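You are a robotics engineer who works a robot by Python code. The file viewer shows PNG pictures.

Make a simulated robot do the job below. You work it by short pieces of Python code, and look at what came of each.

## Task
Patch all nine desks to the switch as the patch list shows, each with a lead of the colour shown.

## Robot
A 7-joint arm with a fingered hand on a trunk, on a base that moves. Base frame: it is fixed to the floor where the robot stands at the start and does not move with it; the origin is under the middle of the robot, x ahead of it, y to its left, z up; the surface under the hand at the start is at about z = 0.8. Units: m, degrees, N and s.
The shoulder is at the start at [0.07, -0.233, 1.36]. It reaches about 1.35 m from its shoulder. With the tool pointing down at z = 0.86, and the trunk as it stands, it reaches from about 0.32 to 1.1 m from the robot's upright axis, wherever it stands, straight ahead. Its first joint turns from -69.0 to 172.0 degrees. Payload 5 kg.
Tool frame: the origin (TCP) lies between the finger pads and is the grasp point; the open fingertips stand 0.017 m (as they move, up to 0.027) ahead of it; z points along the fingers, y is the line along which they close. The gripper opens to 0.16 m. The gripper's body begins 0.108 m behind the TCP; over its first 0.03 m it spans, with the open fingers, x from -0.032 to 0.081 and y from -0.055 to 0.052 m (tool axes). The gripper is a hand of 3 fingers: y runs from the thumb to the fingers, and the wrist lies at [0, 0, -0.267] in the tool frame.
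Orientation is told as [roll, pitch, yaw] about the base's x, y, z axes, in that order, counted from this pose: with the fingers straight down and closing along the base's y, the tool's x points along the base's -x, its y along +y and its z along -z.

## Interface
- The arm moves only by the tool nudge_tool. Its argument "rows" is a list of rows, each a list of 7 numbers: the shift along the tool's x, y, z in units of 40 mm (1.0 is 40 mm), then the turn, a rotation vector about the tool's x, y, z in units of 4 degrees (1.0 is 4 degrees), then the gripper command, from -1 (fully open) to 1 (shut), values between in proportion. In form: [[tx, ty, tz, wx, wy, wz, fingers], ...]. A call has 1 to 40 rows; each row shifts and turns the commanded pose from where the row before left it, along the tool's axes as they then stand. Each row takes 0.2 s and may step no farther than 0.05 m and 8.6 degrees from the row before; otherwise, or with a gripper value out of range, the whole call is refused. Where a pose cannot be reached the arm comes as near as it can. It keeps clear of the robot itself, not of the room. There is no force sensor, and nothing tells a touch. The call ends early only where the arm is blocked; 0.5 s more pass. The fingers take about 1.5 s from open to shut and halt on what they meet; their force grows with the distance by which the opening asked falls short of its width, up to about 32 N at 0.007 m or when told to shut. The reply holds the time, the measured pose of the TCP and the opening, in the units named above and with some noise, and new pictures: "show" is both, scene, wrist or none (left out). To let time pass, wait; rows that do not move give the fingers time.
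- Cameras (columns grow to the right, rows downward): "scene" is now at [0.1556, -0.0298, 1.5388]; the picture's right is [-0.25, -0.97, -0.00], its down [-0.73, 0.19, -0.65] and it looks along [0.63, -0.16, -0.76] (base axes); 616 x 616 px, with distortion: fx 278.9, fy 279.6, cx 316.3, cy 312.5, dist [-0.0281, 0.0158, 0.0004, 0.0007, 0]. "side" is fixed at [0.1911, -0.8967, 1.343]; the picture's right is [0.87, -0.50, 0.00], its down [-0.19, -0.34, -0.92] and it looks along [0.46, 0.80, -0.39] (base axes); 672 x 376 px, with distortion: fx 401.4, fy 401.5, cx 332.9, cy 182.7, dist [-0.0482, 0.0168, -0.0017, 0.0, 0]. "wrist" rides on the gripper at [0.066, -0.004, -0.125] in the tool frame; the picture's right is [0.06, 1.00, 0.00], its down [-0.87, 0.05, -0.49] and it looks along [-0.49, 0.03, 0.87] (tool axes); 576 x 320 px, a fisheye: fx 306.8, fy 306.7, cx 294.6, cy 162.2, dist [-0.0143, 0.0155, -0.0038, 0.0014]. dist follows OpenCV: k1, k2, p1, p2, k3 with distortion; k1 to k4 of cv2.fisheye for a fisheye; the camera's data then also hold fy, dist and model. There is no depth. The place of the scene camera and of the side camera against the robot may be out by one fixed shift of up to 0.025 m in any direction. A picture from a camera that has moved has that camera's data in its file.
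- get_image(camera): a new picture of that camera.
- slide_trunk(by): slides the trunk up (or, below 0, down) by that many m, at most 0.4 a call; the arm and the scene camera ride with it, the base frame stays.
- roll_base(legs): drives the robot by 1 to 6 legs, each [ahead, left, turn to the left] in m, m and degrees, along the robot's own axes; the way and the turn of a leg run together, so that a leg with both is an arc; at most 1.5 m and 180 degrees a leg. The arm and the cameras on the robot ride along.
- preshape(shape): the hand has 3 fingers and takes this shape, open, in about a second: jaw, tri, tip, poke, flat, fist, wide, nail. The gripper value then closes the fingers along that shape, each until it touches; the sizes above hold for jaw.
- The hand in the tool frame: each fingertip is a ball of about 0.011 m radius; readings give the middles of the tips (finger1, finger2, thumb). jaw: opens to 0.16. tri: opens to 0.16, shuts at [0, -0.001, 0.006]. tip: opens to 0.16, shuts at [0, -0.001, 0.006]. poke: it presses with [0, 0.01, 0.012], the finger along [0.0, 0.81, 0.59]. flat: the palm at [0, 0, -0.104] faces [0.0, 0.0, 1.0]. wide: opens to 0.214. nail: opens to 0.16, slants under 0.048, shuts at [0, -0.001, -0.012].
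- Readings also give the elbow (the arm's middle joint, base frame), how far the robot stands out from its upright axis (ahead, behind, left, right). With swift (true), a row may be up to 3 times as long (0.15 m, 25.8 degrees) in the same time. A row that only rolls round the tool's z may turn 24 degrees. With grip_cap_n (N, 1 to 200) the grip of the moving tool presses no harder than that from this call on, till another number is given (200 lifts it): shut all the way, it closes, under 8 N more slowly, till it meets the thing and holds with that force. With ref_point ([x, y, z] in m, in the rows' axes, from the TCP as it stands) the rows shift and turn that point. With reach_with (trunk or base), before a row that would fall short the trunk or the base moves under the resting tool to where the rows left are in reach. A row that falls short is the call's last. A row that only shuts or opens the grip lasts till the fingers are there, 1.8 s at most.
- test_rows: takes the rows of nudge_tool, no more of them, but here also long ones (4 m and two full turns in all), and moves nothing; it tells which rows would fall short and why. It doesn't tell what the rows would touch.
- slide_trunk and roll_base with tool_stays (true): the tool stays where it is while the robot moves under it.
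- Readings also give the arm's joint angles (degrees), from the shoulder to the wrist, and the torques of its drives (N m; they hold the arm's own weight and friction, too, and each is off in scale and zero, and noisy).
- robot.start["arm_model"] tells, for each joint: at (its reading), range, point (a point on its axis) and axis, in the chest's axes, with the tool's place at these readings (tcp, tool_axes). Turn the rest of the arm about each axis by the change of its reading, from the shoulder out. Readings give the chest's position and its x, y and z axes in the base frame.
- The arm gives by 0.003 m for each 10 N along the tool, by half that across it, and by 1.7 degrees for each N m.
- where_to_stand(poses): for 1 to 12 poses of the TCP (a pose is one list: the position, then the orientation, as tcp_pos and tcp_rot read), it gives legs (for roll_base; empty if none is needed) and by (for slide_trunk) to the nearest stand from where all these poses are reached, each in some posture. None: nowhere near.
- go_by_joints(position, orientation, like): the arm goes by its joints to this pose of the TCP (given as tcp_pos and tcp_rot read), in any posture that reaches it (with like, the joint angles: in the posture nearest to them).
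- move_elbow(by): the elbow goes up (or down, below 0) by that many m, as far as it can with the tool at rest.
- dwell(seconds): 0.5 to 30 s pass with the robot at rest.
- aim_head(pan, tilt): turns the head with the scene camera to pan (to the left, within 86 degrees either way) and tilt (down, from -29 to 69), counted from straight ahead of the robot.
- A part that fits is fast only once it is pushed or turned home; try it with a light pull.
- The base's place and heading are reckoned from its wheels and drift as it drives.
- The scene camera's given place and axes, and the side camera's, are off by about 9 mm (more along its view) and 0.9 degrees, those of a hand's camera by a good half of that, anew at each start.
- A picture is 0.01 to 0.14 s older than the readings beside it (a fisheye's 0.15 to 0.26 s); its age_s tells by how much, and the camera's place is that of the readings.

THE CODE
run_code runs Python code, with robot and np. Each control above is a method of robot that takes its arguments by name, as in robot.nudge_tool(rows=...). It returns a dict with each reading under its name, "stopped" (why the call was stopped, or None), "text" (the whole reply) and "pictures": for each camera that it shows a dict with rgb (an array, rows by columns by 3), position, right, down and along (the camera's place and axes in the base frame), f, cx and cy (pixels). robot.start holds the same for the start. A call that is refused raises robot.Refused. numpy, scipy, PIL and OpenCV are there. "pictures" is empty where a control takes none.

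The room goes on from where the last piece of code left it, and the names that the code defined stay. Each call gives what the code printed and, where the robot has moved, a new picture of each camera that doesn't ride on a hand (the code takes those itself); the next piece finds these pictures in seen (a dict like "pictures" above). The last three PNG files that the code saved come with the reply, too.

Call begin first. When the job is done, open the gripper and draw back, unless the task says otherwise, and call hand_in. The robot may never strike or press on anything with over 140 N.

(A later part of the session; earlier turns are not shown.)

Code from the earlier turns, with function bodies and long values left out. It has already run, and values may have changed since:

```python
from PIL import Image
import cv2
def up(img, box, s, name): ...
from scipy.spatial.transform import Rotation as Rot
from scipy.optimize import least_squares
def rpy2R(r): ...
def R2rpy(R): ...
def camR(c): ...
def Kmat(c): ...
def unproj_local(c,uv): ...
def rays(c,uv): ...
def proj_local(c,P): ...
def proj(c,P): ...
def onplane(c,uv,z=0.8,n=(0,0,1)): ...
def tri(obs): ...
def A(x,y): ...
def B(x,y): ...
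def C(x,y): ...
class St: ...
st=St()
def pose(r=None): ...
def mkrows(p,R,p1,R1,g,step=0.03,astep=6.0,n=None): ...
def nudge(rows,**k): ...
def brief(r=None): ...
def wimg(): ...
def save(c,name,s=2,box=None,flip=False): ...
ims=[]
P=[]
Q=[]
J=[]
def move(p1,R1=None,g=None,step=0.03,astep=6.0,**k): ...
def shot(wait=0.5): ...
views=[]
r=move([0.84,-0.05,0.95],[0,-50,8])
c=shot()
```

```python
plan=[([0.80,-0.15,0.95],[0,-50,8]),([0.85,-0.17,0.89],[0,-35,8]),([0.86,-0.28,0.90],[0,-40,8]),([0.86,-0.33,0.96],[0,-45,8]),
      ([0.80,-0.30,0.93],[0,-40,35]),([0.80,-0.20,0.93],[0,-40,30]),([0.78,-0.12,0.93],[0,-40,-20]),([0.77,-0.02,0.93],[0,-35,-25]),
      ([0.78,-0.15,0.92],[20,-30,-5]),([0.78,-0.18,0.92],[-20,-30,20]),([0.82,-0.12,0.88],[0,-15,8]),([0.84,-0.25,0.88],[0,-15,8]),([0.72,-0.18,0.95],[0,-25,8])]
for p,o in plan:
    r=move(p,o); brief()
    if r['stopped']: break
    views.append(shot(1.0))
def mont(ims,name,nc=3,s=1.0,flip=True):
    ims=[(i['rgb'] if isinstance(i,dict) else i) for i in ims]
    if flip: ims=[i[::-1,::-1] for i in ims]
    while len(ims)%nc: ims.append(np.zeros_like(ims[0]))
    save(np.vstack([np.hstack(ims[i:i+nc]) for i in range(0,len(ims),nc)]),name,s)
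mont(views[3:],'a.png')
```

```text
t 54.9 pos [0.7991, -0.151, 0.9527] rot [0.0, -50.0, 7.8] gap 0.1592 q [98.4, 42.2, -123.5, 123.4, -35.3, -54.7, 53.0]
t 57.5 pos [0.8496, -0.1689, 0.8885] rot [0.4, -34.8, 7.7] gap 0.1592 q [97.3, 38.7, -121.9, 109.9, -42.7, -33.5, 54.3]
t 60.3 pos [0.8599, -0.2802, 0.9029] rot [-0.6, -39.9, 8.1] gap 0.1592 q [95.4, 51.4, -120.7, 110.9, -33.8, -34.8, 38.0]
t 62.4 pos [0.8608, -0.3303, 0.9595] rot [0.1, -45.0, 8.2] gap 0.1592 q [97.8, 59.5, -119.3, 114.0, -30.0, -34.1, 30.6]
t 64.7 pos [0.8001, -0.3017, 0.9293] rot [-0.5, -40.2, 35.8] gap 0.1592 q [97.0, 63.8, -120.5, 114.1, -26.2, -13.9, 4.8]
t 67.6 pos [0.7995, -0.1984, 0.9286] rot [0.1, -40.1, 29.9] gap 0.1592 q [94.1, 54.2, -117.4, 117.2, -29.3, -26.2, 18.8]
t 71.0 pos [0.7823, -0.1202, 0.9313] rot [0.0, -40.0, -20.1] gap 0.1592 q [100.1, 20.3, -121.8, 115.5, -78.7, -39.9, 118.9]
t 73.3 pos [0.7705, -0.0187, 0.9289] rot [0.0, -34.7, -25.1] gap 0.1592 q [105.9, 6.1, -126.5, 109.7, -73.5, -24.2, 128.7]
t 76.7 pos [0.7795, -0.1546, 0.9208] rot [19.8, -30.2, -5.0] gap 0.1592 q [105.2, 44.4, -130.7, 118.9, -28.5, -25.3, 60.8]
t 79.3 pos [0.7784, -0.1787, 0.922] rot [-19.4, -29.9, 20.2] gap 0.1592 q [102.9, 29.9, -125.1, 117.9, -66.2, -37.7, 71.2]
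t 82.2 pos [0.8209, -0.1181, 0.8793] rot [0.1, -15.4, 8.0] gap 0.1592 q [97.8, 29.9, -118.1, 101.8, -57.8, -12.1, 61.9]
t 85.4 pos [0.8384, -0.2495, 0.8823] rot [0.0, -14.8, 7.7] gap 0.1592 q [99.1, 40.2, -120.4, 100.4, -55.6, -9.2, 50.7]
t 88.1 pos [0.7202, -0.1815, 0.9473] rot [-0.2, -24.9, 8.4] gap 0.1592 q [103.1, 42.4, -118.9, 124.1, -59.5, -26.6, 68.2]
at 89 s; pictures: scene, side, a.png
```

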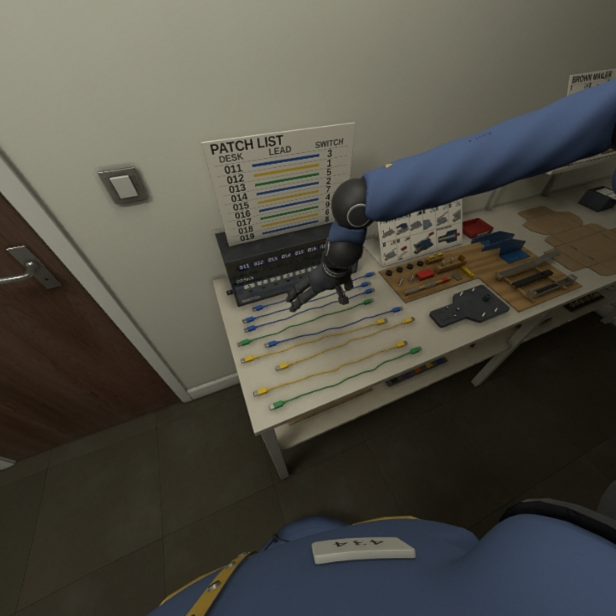

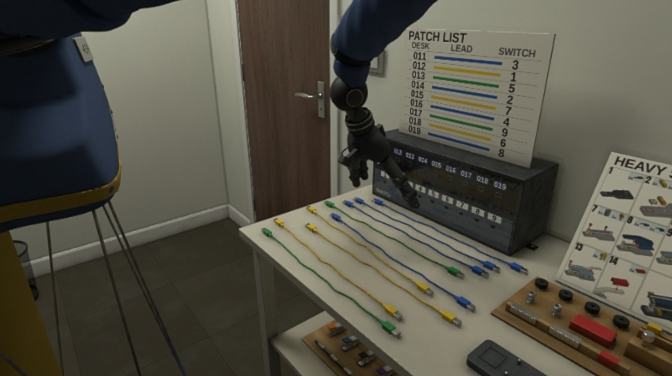

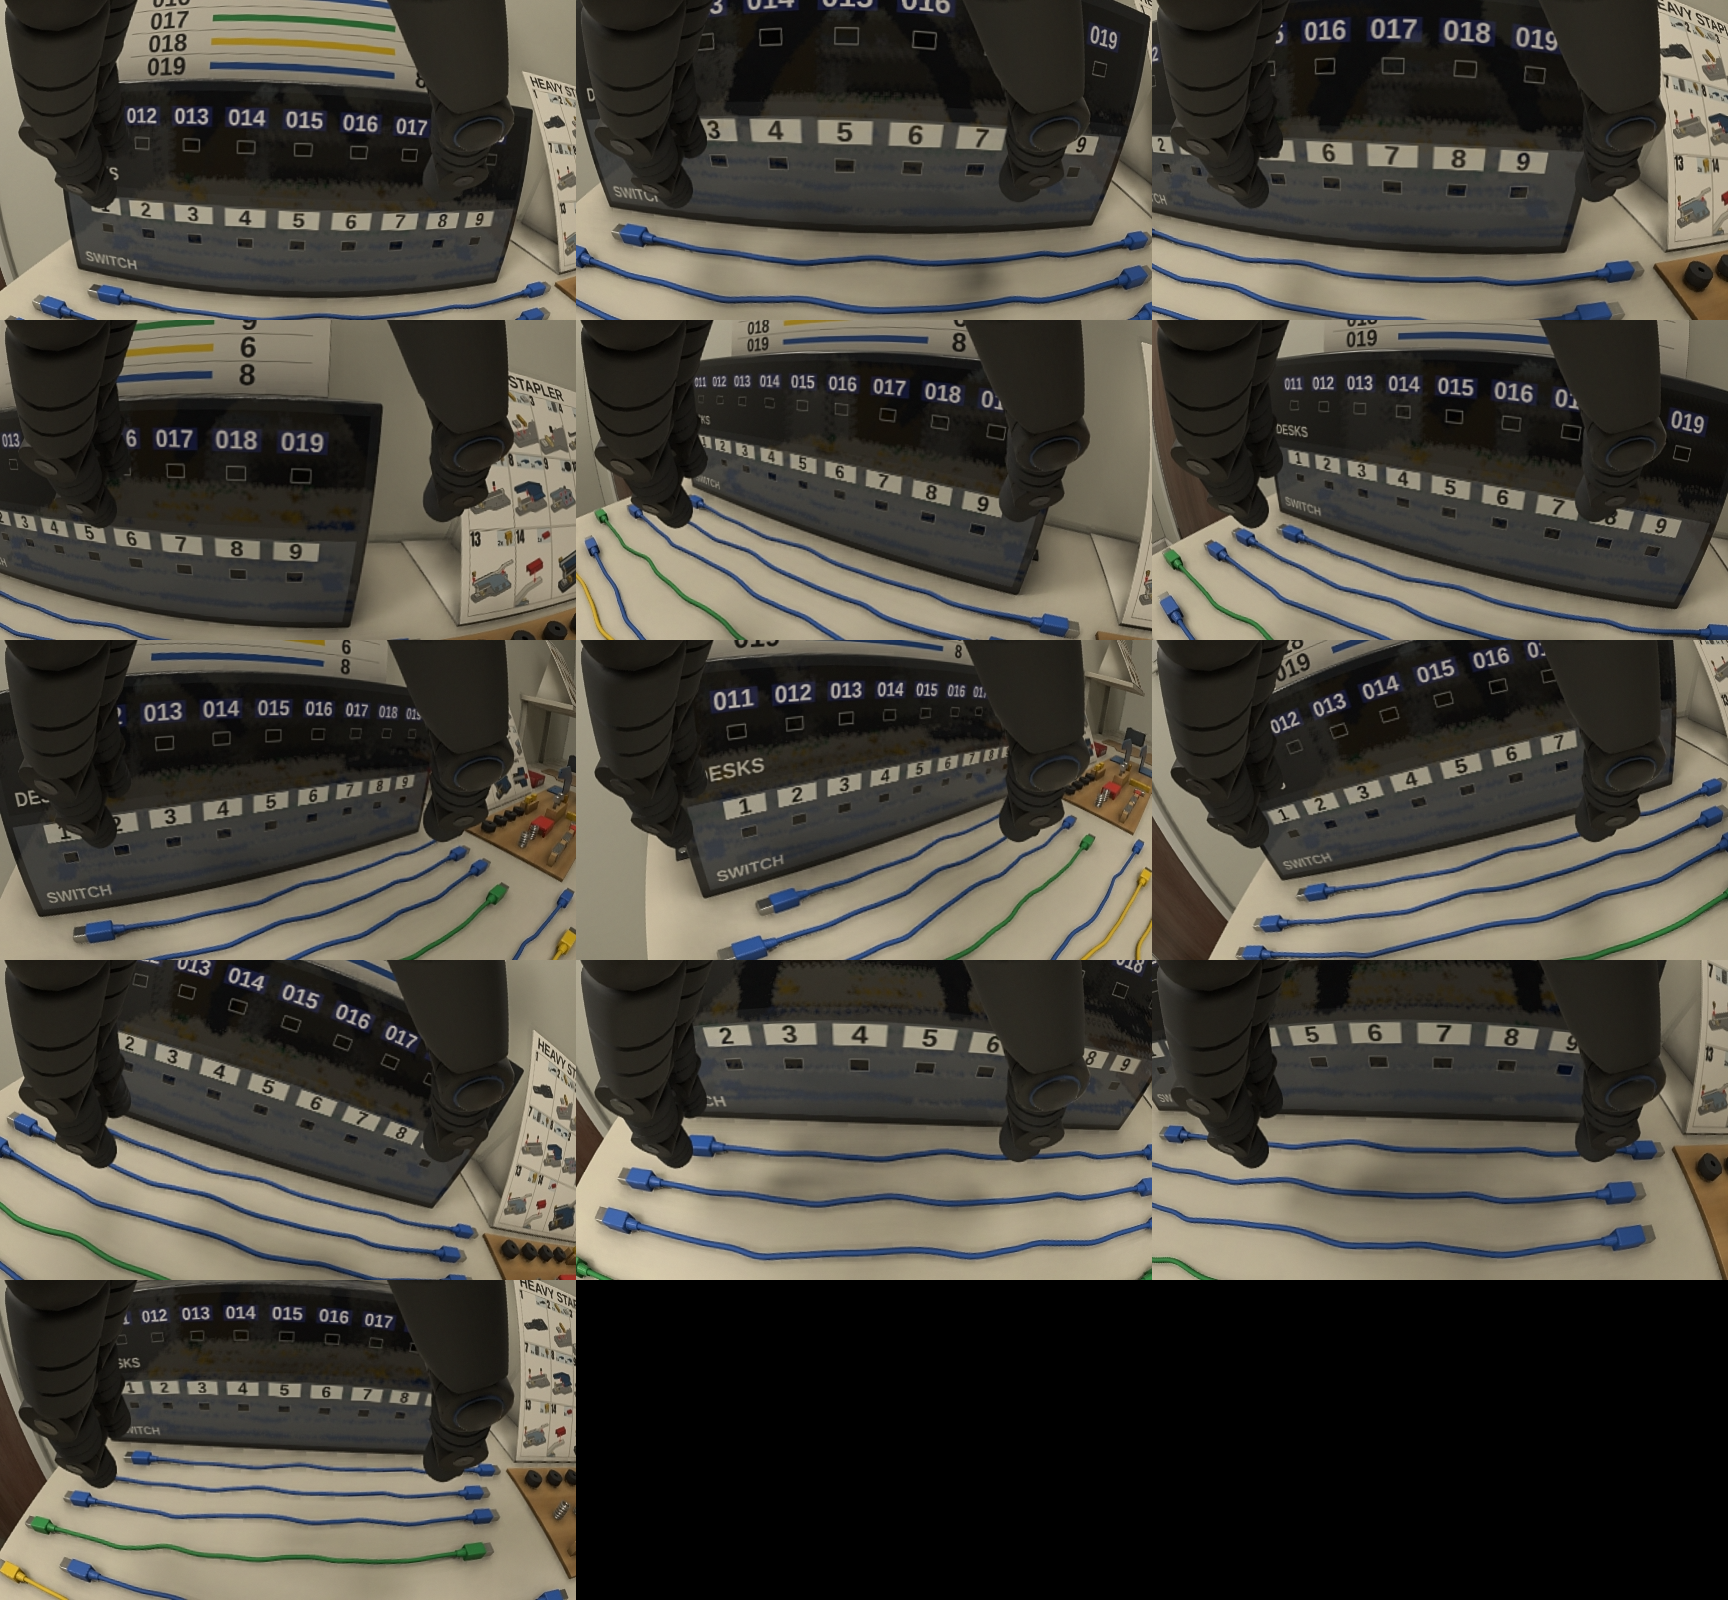

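```python
import pickle
pickle.dump(views,open('views.pkl','wb'))
def F2(X,Y): return (575-(X/2-.25),319-(Y/2-.25))
def F1(X,Y,i): return (575-(X-576*(i%3)),319-(Y-320*(i//3)))
obs=[]
for vi,lst in {0:[((1,1),410,164),((1,2),524,166),((1,3),642,171),((1,4),754,180),((1,8),1074,223),((1,9),1124,233),((0,1),417,358),((0,2),521,364),((0,3),627,369),((0,4),729,371),((0,5),822,374),((0,9),1086,375)],
 1:[((1,1),328,71),((1,2),476,64),((1,3),638,68),((1,4),789,82),((0,1),343,333),((0,2),478,339),((0,3),622,344),((0,4),760,348),((0,8),1121,353)],
 2:[((1,1),342,303),((1,2),481,309),((1,3),629,315),((1,4),769,322),((1,7),1065,335),((0,1),357,533),((0,2),480,545),((0,3),611,551),((0,4),736,550),((0,5),847,544)]}.items():
    for k,X,Y in lst: obs.append((vi,k,F2(X,Y)))
for vi,lst in {5:[((1,6),1325,66),((1,7),1393,65),((1,8),1465,68),((1,9),1534,74),((0,6),1327,183),((0,7),1392,187),((0,8),1456,190),((0,9),1519,191)],
  7:[((1,7),887,415),((1,8),941,423),((1,9),996,431),((0,7),881,506),((0,8),927,517),((0,9),977,529)],
  10:[((1,1),736,731),((1,2),794,723),((1,3),846,718),((0,1),749,831),((0,2),798,819),((0,3),844,807)]}.items():
    for k,X,Y in lst: obs.append((vi,k,F1(X,Y,vi-3)))
def pframe(x):  # origin at lower port 5 on face; axes: n (into), l (left), z
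    psi=np.radians(x[3]); n=np.array([np.cos(psi),np.sin(psi),0]); l=np.array([-n[1],n[0],0])
    return np.array(x[:3]),np.array([n,l,[0,0,1]]).T
def res(x):
    o,M=pframe(x); out=[]
    for vi,(row,k),uv in obs:
        P=o+M@np.array([0,-(k-5)*x[4],row*x[5]])
        out+=list(proj(views[vi],P)[0]-uv)
    return out
s=least_squares(res,[0.915,-0.165,0.86,8,0.047,0.087]); print(s.x,np.sqrt(np.mean(s.fun**2)))
pan0=s.x
def rectify(c,o,M,lr=(0.26,-0.26),zr=(0.16,-0.07),res_=0.0005,d=0.0):
    L=np.arange(lr[0],lr[1],-res_);Z=np.arange(zr[0],zr[1],-res_)
    LL,ZZ=np.meshgrid(L,Z); P=o+np.c_[np.full(LL.size,d),LL.ravel(),ZZ.ravel()]@M.T
    uv=proj(c,P).astype(np.float32).reshape(*LL.shape,2)
    return cv2.remap(c['rgb'],uv[...,0],uv[...,1],cv2.INTER_CUBIC)
o,M=pframe(pan0)
mont([rectify(views[i],o,M) for i in (1,4,5,13)],'a.png',2,0.8,flip=False)
for c in views[:4]:
    print(c['R'].T@(c['position']-c['tcp']), (c['R'].T@camR(c)).T.ravel())
```

```text
[ 0.9038 -0.1505  0.8579  9.2329  0.046   0.0849] 1.179953607857212
[ 0.0656 -0.0036 -0.1254] [ 0.0638  0.998  -0.0004 -0.8683  0.0553 -0.493  -0.492   0.0318  0.87  ]
[ 0.0666 -0.0032 -0.1242] [ 0.0619  0.9981 -0.0003 -0.8687  0.0537 -0.4925 -0.4915  0.0308  0.8703]
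[ 0.0691 -0.0021 -0.1266] [ 0.0612  0.9981  0.004  -0.8691  0.0553 -0.4915 -0.4907  0.0266  0.8709]
[ 0.0668 -0.0045 -0.1234] [ 0.0615  0.9981 -0.0001 -0.8696  0.0536 -0.4908 -0.4899  0.0303  0.8713]
at 89 s; pictures: a.png
```

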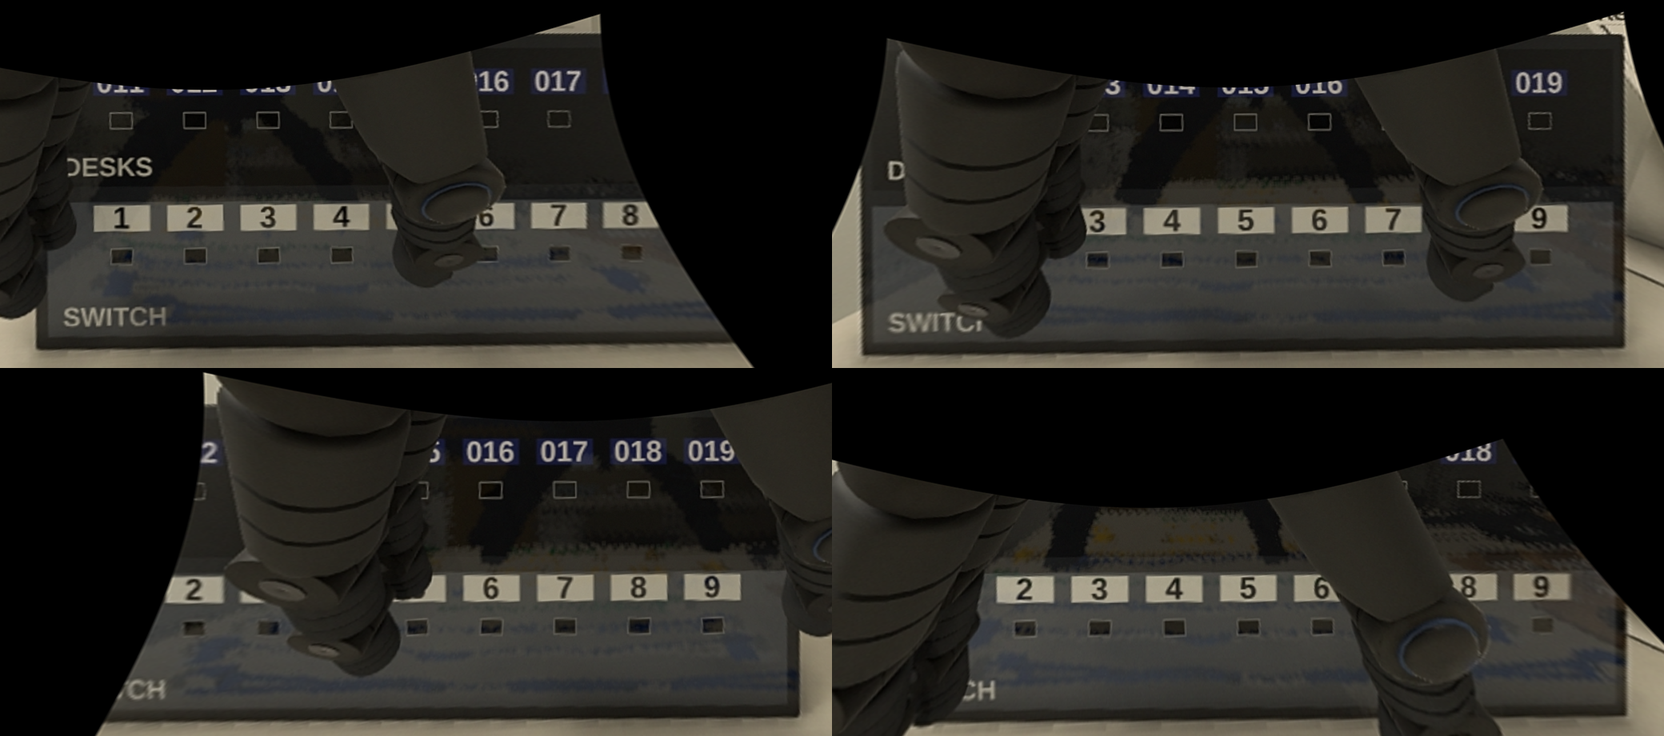

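```python
from scipy import ndimage as ndi
cs=[wimg() for i in range(5)]
print([c['position'] for c in cs])
def gray(c): 
    if 'g' not in c: c['g']=c['rgb'].astype(np.float32)@np.array([.299,.587,.114],np.float32)
    return c['g']
def patch(c,o,M,cen,hw=0.014,hh=0.012,r=0.0002):
    L=np.arange(hw,-hw-1e-9,-r);Z=np.arange(hh,-hh-1e-9,-r)
    LL,ZZ=np.meshgrid(L,Z); P=o+(np.c_[np.zeros(LL.size),LL.ravel(),ZZ.ravel()]+cen)@M.T
    uv=proj(c,P).astype(np.float32).reshape(*LL.shape,2)
    ok=(uv[...,0].min()>0)&(uv[...,0].max()<575)&(uv[...,1].min()>0)&(uv[...,1].max()<319)
    return cv2.remap(gray(c),uv[...,0],uv[...,1],cv2.INTER_CUBIC),L,Z,ok
ps=[patch(views[vi],o,M,np.array([0,-(k-5)*.046,row*.085]))[0] for vi,row,k in [(1,1,2),(1,1,3),(2,1,3),(4,1,5),(1,0,2),(1,0,3),(4,0,5),(13,0,4)]]
mont([np.clip(p*2,0,255).astype(np.uint8) for p in ps],'a.png',4,2.5,flip=False)
for p in ps[:4]:
    a=p[45:76].mean(0); b=p[:,50:90].mean(1)
    print((np.argmax(a[:70])-70)*.2,(np.argmax(a[70:]))*.2,(np.argmax(b[:60])-60)*.2,np.argmax(b[60:])*.2)
for p in ps[4:]:
    a=p[45:76].mean(0); b=p[:,50:90].mean(1)
    print((np.argmax(a[:70])-70)*.2,(np.argmax(a[70:]))*.2,(np.argmax(b[20:60])-40)*.2,np.argmax(b[60:])*.2)
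```

```text
[array([ 0.609 , -0.2014,  1.033 ]), array([ 0.609 , -0.2014,  1.033 ]), array([ 0.609 , -0.2014,  1.033 ]), array([ 0.609 , -0.2014,  1.033 ]), array([ 0.609 , -0.2014,  1.033 ])]
-7.2 6.2 -4.800000000000001 5.0
-7.6000000000000005 6.0 -5.0 4.800000000000001
-7.4 6.6000000000000005 -4.2 5.4
-8.6 5.0 -4.0 6.0
-7.2 7.0 -5.2 4.6000000000000005
-7.4 6.6000000000000005 -5.4 4.4
-8.200000000000001 5.800000000000001 -3.6 6.800000000000001
-7.6000000000000005 6.800000000000001 -3.0 7.6000000000000005
at 89 s; pictures: a.png
```

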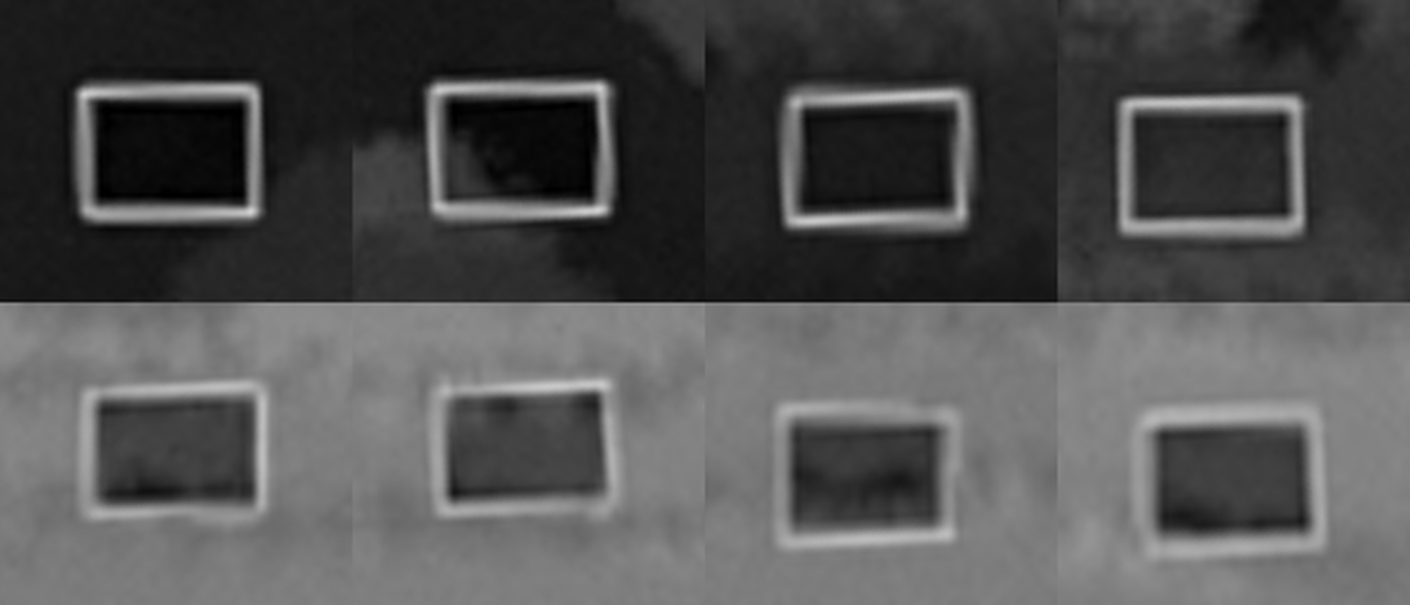

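```python
def mk_tmpl(row,r=0.0002,blur=0.55):
    L=np.arange(-0.0095,0.0095+1e-9,r);Z=np.arange(-0.0075,0.0075+1e-9,r)
    L=(np.arange(95)-47)*r; Z=(np.arange(75)-37)*r
    LL,ZZ=np.meshgrid(L,Z)
    outer=(abs(LL)<=0.00725)&(abs(ZZ)<=0.00525); inner=(abs(LL)<=0.00635)&(abs(ZZ)<=0.00435)
    bg,fr,hole=((20,100,14) if row==1 else (65,105,32))
    T=np.where(inner,hole,np.where(outer,fr,bg)).astype(np.float32)
    return ndi.gaussian_filter(T,blur/0.2)
TM={0:mk_tmpl(0),1:mk_tmpl(1)}
def subpix(m):
    iy,ix=np.unravel_index(np.argmax(m),m.shape)
    if iy in(0,m.shape[0]-1) or ix in (0,m.shape[1]-1): return None
    dx=0.5*(m[iy,ix-1]-m[iy,ix+1])/(m[iy,ix-1]-2*m[iy,ix]+m[iy,ix+1]); dy=0.5*(m[iy-1,ix]-m[iy+1,ix])/(m[iy-1,ix]-2*m[iy,ix]+m[iy+1,ix])
    return ix+dx,iy+dy,m[iy,ix]
def portloc(row,k): return np.array([0,-(k-5)*PITCH,row*ROWH])
PITCH=.046;ROWH=.085
def detect_ports(c,o,M,thr=0.78,sr=0.005):
    out=[]
    for row in (0,1):
        for k in range(1,10):
            cen=portloc(row,k); Pw=o+M@cen
            v=Pw-c['position']
            if (v@M[:,0])/np.linalg.norm(v)<0.45 or np.linalg.norm(v)>0.36: continue
            p,L,Z,ok=patch(c,o,M,cen,0.0094+sr,0.0074+sr)
            if not ok: continue
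            m=cv2.matchTemplate(p,TM[row],cv2.TM_CCOEFF_NORMED); s_=subpix(m)
            if s_ is None or s_[2]<thr: continue
            l=L[0]-(s_[0]+47)*0.0002; z=Z[0]-(s_[1]+37)*0.0002
            out.append((row,k,proj(c,o+M@(cen+[0,l,z]))[0],s_[2],l,z))
    return out
dets=[detect_ports(c,o,M) for c in views]
print([len(d) for d in dets])
# nominal camera in tool
tc0=np.mean([c['R'].T@(c['position']-c['tcp']) for c in views],0); Rc0=Rot.from_matrix([c['R'].T@camR(c) for c in views]).mean().as_matrix()
print(tc0,np.std([c['R'].T@(c['position']-c['tcp']) for c in views],0))
def withpose(c,pos,Rw):
    d=dict(c); d['position']=pos; d['right'],d['down'],d['along']=Rw.T; return d
def BA(src,sp=0.001,sa=0.2):
    nv=len(views)
    def f(x):
        o,M=pframe(x[:4]); M=M@Rot.from_rotvec([x[12],x[13],0]).as_matrix(); out=[]
        dt=x[6:9];dR=Rot.from_rotvec(x[9:12]).as_matrix()
        for i,c in enumerate(views):
            e=x[14+6*i:20+6*i]
            if src=='cam':
                Rt=camR(c)@Rc0.T; pt=c['position']-Rt@tc0
            else: Rt,pt=c['R'],c['tcp']
            Rt=Rot.from_rotvec(e[3:]).as_matrix()@Rt; pt=pt+e[:3]
            Rw=Rt@Rc0@dR; pos=pt+Rt@(tc0+dt)
            if dets[i]:
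                P=np.array([o+M@np.array([0,-(k-5)*x[4],row*x[5]]) for row,k,*_ in dets[i]])
                out+=list(((proj_local(c,(P-pos)@Rw)-np.array([d[2] for d in dets[i]]))/0.2).ravel())
            out+=list(e[:3]/sp)+list(np.degrees(e[3:])/sa)
        out+=list(dt/0.005)+list(np.degrees(x[9:12])/0.6)+list(x[12:14]/0.002)
        return np.array(out)
    x0=np.r_[pan0,np.zeros(8+6*nv)]
    s=least_squares(f,x0,x_scale=np.r_[[.001]*3,.1,.001,.001,np.full(8+6*nv,.001)],loss='soft_l1',f_scale=2)
    E=s.x[14:].reshape(-1,6)
    cov=np.linalg.inv(s.jac.T@s.jac); sd_=np.sqrt(np.diag(cov))
    print(src,'cost',s.cost,'pan',s.x[:6]*[1,1,1,1,1000,1000],'dt',s.x[6:9]*1000,'dR',np.degrees(s.x[9:12]),'tilt',np.degrees(s.x[12:14]))
    print(' sd',sd_[:3]*1000,sd_[3],sd_[6:9]*1000,np.degrees(sd_[9:12]))
    print(' pose err mm',E[:,:3].std(0)*1000,'deg',np.degrees(E[:,3:]).std(0))
    return s
s1=BA('cam'); s2=BA('tcp')
```

```text
[11, 11, 15, 16, 10, 11, 10, 10, 16, 13, 11, 12, 12, 7, 5, 11]
[ 0.0674 -0.0037 -0.1244] [0.0009 0.0011 0.0011]
cam cost 34.78222934022276 pan [ 0.9043 -0.157   0.8605  9.2802 45.9578 84.9799] dt [-1.8396 -5.8597 -2.7549] dR [ 0.063  -0.1377  0.3414] tilt [ 0.0192 -0.0166]
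 sd [0.909  1.0396 1.3665] 0.14635642797256518 [1.1496 1.2638 1.2616] [0.1111 0.142  0.1108]
 pose err mm [0.8085 0.5951 0.7309] deg [0.0495 0.0547 0.0654]
tcp cost 30.197036696258387 pan [ 0.9067 -0.1572  0.8604  9.3233 45.9368 84.9416] dt [-3.6028 -6.4459 -1.196 ] dR [ 0.0219 -0.1178  0.2941] tilt [-0.0135 -0.0401]
 sd [0.9136 1.0194 1.3649] 0.14081947085431115 [1.1537 1.2341 1.2474] [0.1117 0.1376 0.1095]
 pose err mm [0.5433 0.4765 0.4425] deg [0.0496 0.0625 0.093 ]
at 89 s; pictures: none, as the robot has not moved
```

```python
x=s2.x
PO,PM=pframe(x[:4]); 
tc=tc0+x[6:9]; Rc=Rc0@Rot.from_rotvec(x[9:12]).as_matrix()
print(tc,Rc)
def fix(c):
    Rt2=camR(c)@Rc0.T if 'raw' not in c else c['raw'][1]@Rc0.T
    if 'raw' not in c: c['raw']=(c['position'].copy(),camR(c))
    c['position']=c['tcp']+c['R']@tc; c['right'],c['down'],c['along']=(c['R']@Rc).T
    return c
for c in views: fix(c)
_shot=shot
def shot(wait=0.6): return fix(_shot(wait))
pv=[]
for p,o_ in [([0.60,-0.02,0.93],[0,-20,8]),([0.595,-0.03,0.845],[0,0,8]),([0.62,-0.03,0.85],[0,-40,8])]:
    move(p,o_); brief(); pv.append(shot(1.0))
mont(pv,'a.png',1,1.6)
print(robot.test_rows(rows=mkrows(*pose(),np.array([0.6,-0.04,0.9]),rpy2R([0,-15,99]),-1,n=3))['text'])
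print(robot.test_rows(rows=mkrows(*pose(),np.array([0.6,-0.44,0.9]),rpy2R([0,-15,-81]),-1,n=3))['text'])
```

```text
[ 0.0638 -0.0102 -0.1256] [[ 0.0573 -0.8694 -0.4907]
 [ 0.9984  0.0495  0.0289]
 [-0.0008 -0.4916  0.8708]]
t 91.0 pos [0.5992, -0.0201, 0.9319] rot [-0.1, -20.1, 7.9] gap 0.1592 q [102.4, 20.4, -117.1, 130.8, -68.7, -25.5, 99.3]
t 93.2 pos [0.5948, -0.0315, 0.8434] rot [0.0, 0.0, 8.1] gap 0.1592 q [95.6, 21.7, -117.6, 117.4, -65.1, -7.0, 84.9]
t 95.9 pos [0.6212, -0.03, 0.8505] rot [0.4, -39.5, 8.0] gap 0.1592 q [93.4, 16.1, -127.0, 130.3, -70.2, -58.5, 106.8]
every row is in reach
fingertips at the last pose, as now bent (base frame): [[0.512, -0.065, 0.888], [0.507, -0.037, 0.897], [0.689, -0.023, 0.895]]
every row is in reach
fingertips at the last pose, as now bent (base frame): [[0.686, -0.412, 0.89], [0.691, -0.44, 0.899], [0.509, -0.454, 0.895]]
at 97 s; pictures: scene, side, a.png
```

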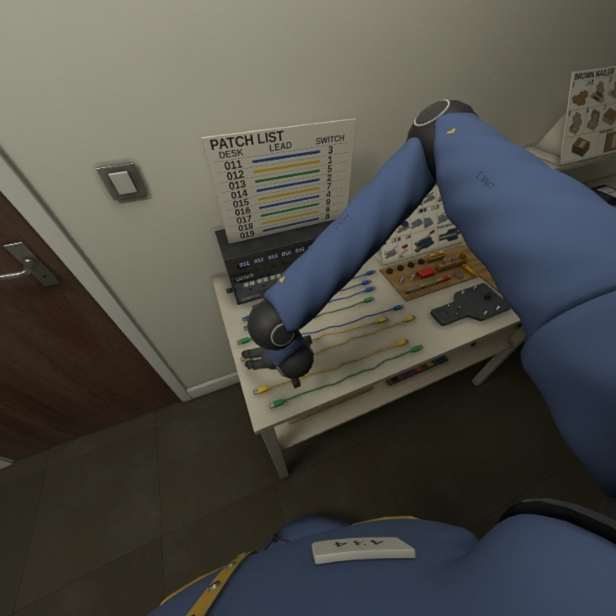

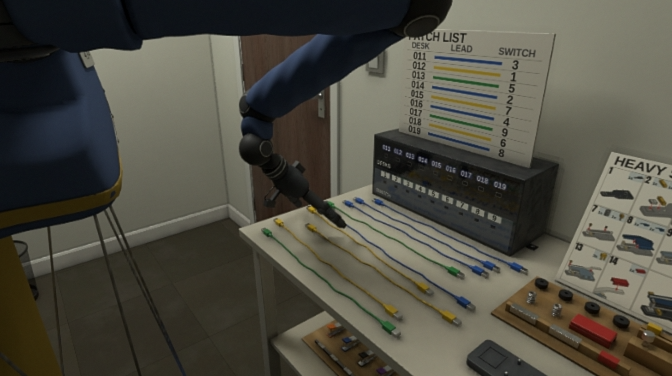

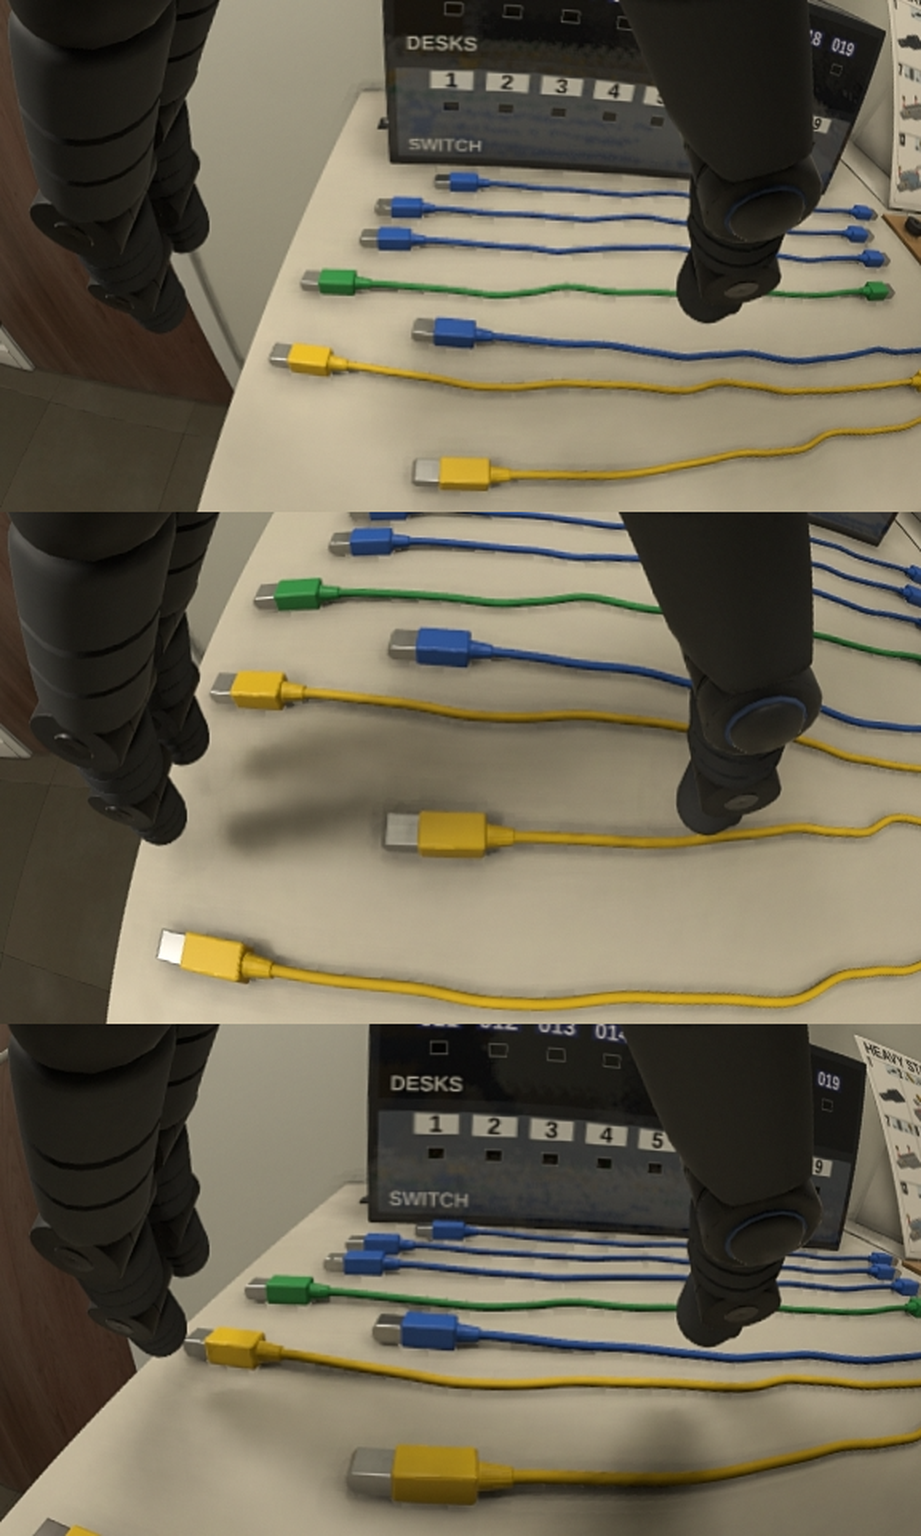

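```python
move([0.60,-0.03,0.90],[0,-15,8])
move([0.60,-0.03,0.90],[0,-15,99],astep=8); brief(); print(st.r['text'])
move([0.592,-0.025,0.845],[0,-15,99]); brief(); pv.append(shot(1.0))
move([0.585,0.015,0.85],[0,-45,99]); brief(); pv.append(shot(1.0))
def crop(c,P,hw=45,hh=32,s=6,flip=True):
    u,v=proj(c,P)[0]; 
    Mx=np.array([[1/s,0,u-hw],[0,1/s,v-hh]],float)
    im=cv2.warpAffine(c['rgb'],Mx,(int(2*hw*s),int(2*hh*s)),flags=cv2.INTER_CUBIC|cv2.WARP_INVERSE_MAP)
    return im[::-1,::-1] if flip else im
Pp,e=tri([(pv[1],(575-453/1.6,319-(833-512)/1.6)),(pv[2],(575-436/1.6,319-(1475-1024)/1.6)),(pv[0],(575-465/1.6,319-473/1.6))]); print(Pp,e)
mont([crop(c,Pp,65,45,6) for c in pv[1:]],'a.png',2,1,flip=False)
mont(pv[3:],'b.png',1,1.6)
```

```text
t 101.3 pos [0.5998, -0.0296, 0.9003] rot [-0.3, -14.9, 98.8] gap 0.1592 q [101.0, 31.5, -119.7, 121.3, -50.3, -1.1, -13.1]
time: 101.3
tcp_pos: [0.5998, -0.0296, 0.9003]
tcp_rot: [-0.3, -14.9, 98.8]
finger_gap: 0.1592
shape: jaw
fingertips: [[0.0148, 0.0906, 0.0066], [-0.015, 0.0911, 0.0061], [0.0005, -0.0909, 0.0046]]
joint angles: [101.0, 31.5, -119.7, 121.3, -50.3, -1.1, -13.1]
joint torques: [54.19, 0.54, 14.2, -0.25, 1.37, 0.14, 0.17]
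elbow: [0.5604, -0.4999, 1.4356]
joints allow a turn about the tool's z of: [190.0, -160.0]
trunk travel left (down, up): [-0.746, 0.194]
robot x, y, heading: [-0.0063, -0.0003, 0.0]
stands out: [0.705, 0.28, 0.28, 0.597]
chest position: [0.0065, -0.0041, 1.3573]
chest axes: [[1.0, 0.0, -0.0045], [0.0, 1.0, 0.0034], [0.0045, -0.0034, 1.0]]
head pan, tilt: [-14.6, 48.9]
t 102.2 pos [0.5924, -0.0255, 0.8458] rot [0.1, -14.9, 99.3] gap 0.1592 q [96.8, 30.1, -121.7, 119.3, -47.8, -4.6, -15.3]
t 105.3 pos [0.5856, 0.0146, 0.8475] rot [0.3, -44.9, 98.5] gap 0.1592 q [84.8, 43.0, -117.4, 116.4, -24.9, 6.6, -31.9]
[ 0.5959 -0.0387  0.8054] [array([1. , 0.7]), array([ 1. , -0.1]), array([-1.3, -0.4])]
at 106 s; pictures: scene, side, a.png, b.png
```

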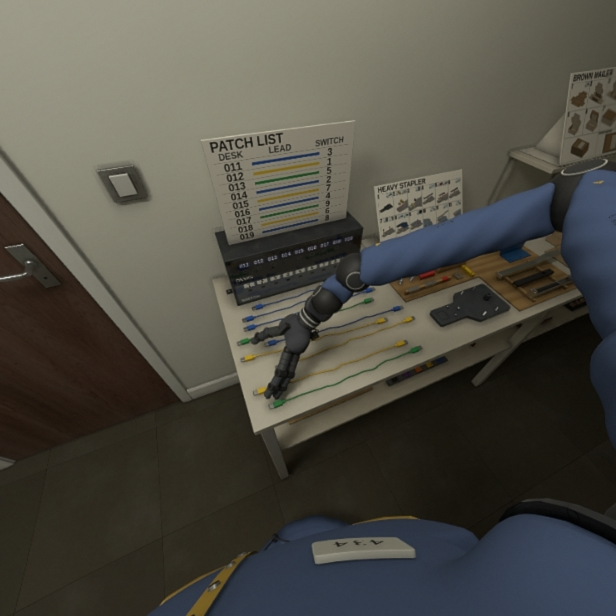

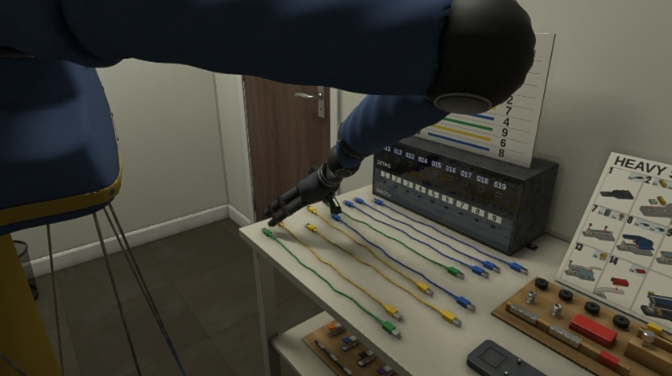

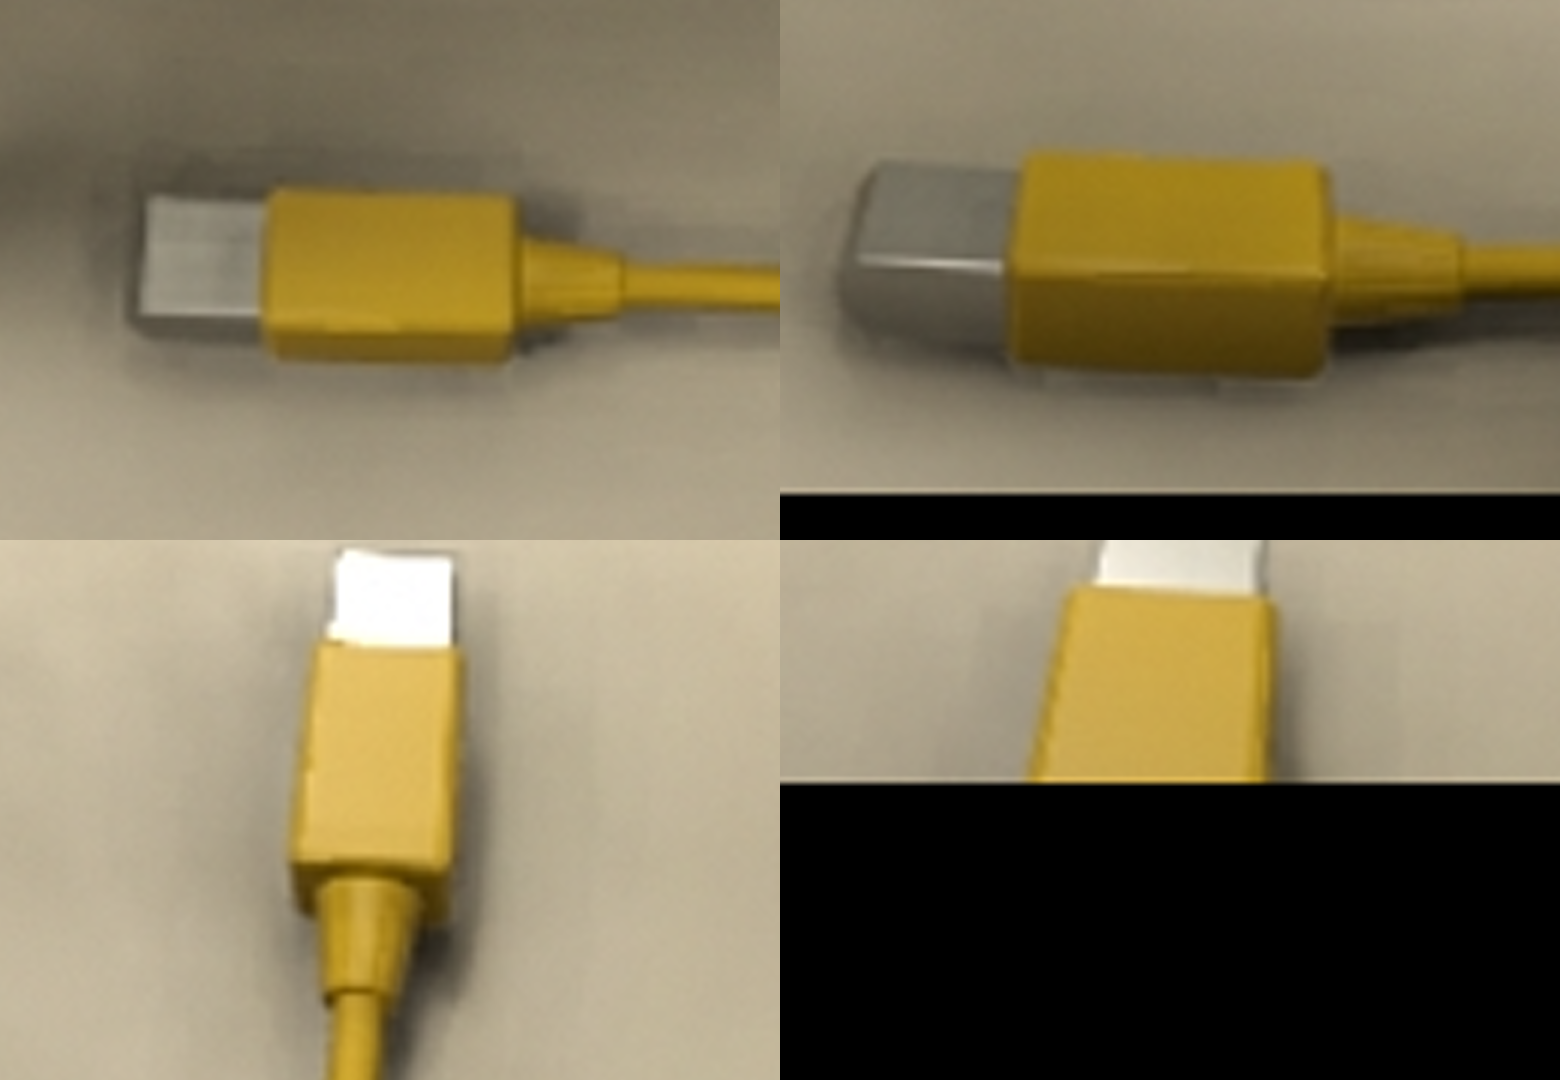

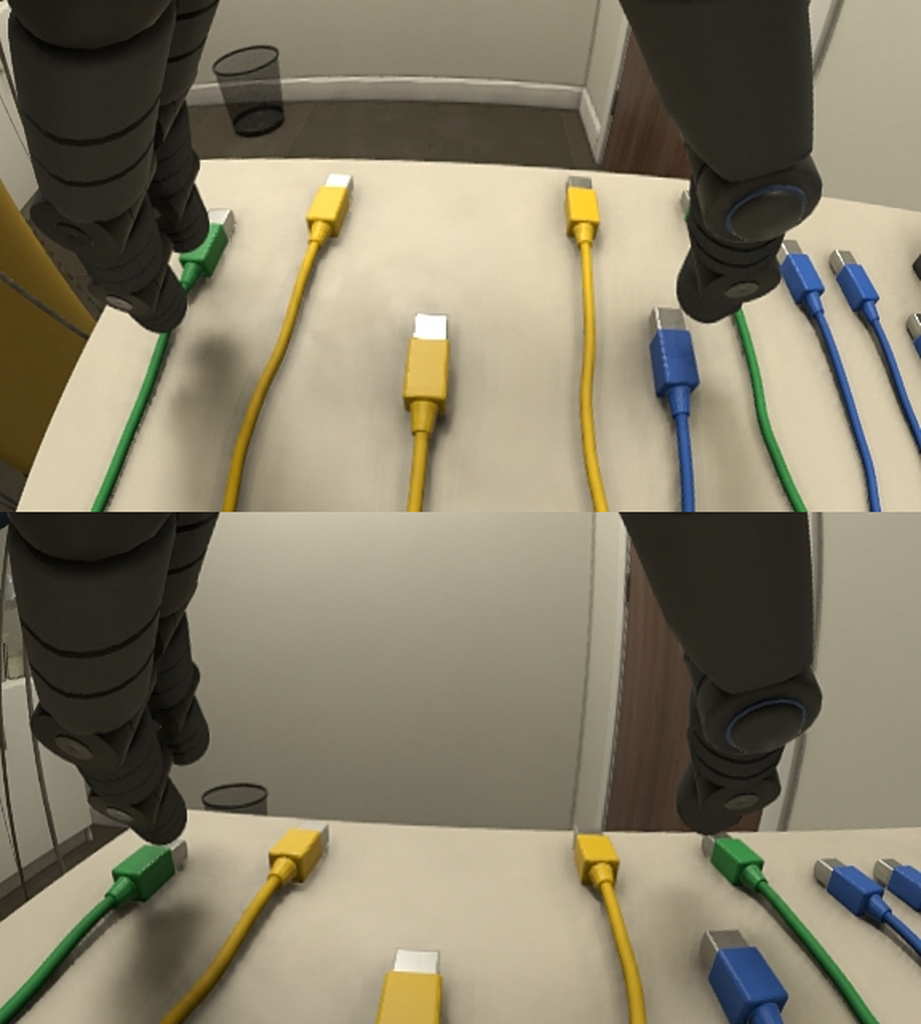

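```python
move([0.59,-0.03,0.90],[0,-15,99])
def cpix(c,X,Y): 
    u,v=proj(c,Pp)[0]; return (u-65+(779-X)/6, v-45+(539-Y)/6)
# plug frame: a forward, b left, z up; origin boot front face centre. 'near' (to robot) = left when pointing +y
pts=[(1,'B',0,-1,1,272,188),(1,'B',1,-1,1,518,193),(1,'B',0,1,1,262,315),(1,'B',1,1,1,516,322),(1,'B',0,1,-1,266,362),(1,'B',1,1,-1,512,365),
(1,'S',0,-1,1,147,195),(1,'S',0,1,1,140,312),(1,'S',0,1,-1,143,338),(1,'R',0,0,0,622,287),
(2,'B',0,-1,1,245,150),(2,'B',1,-1,1,548,163),(2,'B',0,1,1,228,268),(2,'B',1,1,1,552,278),(2,'B',0,1,-1,232,366),(2,'B',1,1,-1,545,380),
(2,'S',0,-1,1,98,160),(2,'S',0,1,1,78,261),(2,'S',0,1,-1,84,338),(2,'R',0,0,0,683,270),
(3,'B',0,1,1,318,100),(3,'B',0,-1,1,463,108),(3,'B',1,1,1,290,322),(3,'B',1,-1,1,452,332),(3,'B',1,1,-1,296,372),(3,'B',1,-1,-1,448,382),(3,'S',0,1,1,338,10),(3,'S',0,-1,1,455,17),(3,'R',0,0,0,358,457)]
def f(x):
    o,M=pframe(x[:4]); L,W,H,l,w,h,rl=x[4:11]; out=[]
    for vi,t,a,b,z,X,Y in pts:
        q={'B':[-a*L,b*W/2,z*H/2],'S':[l,b*w/2,z*h/2],'R':[-rl,0,0]}[t]
        out+=list((proj(pv[vi],o+M@q+x[11+3*(vi-1):14+3*(vi-1)])[0]-cpix(pv[vi],X,Y))/0.4)
    return np.r_[out,x[11:]/0.0006]
s=least_squares(f,np.r_[0.594,-0.027,0.805,99,.022,.014,.01,.012,.012,.008,.032,np.zeros(9)],x_scale=1e-3)
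print(s.x[:4],s.x[4:11]*1000,s.x[11:]*1000,np.sqrt(np.mean(s.fun**2)))
```

```text
[ 0.5923 -0.0273  0.8081 99.646 ] [22.8545 13.1355 10.577  11.3099 11.4155  7.8831 33.0149] [-0.2856 -0.5837  0.4973 -0.3337 -0.7358 -0.233   0.6194  1.3195 -0.2643] 0.9884890760332343
at 108 s; pictures: scene, side
```

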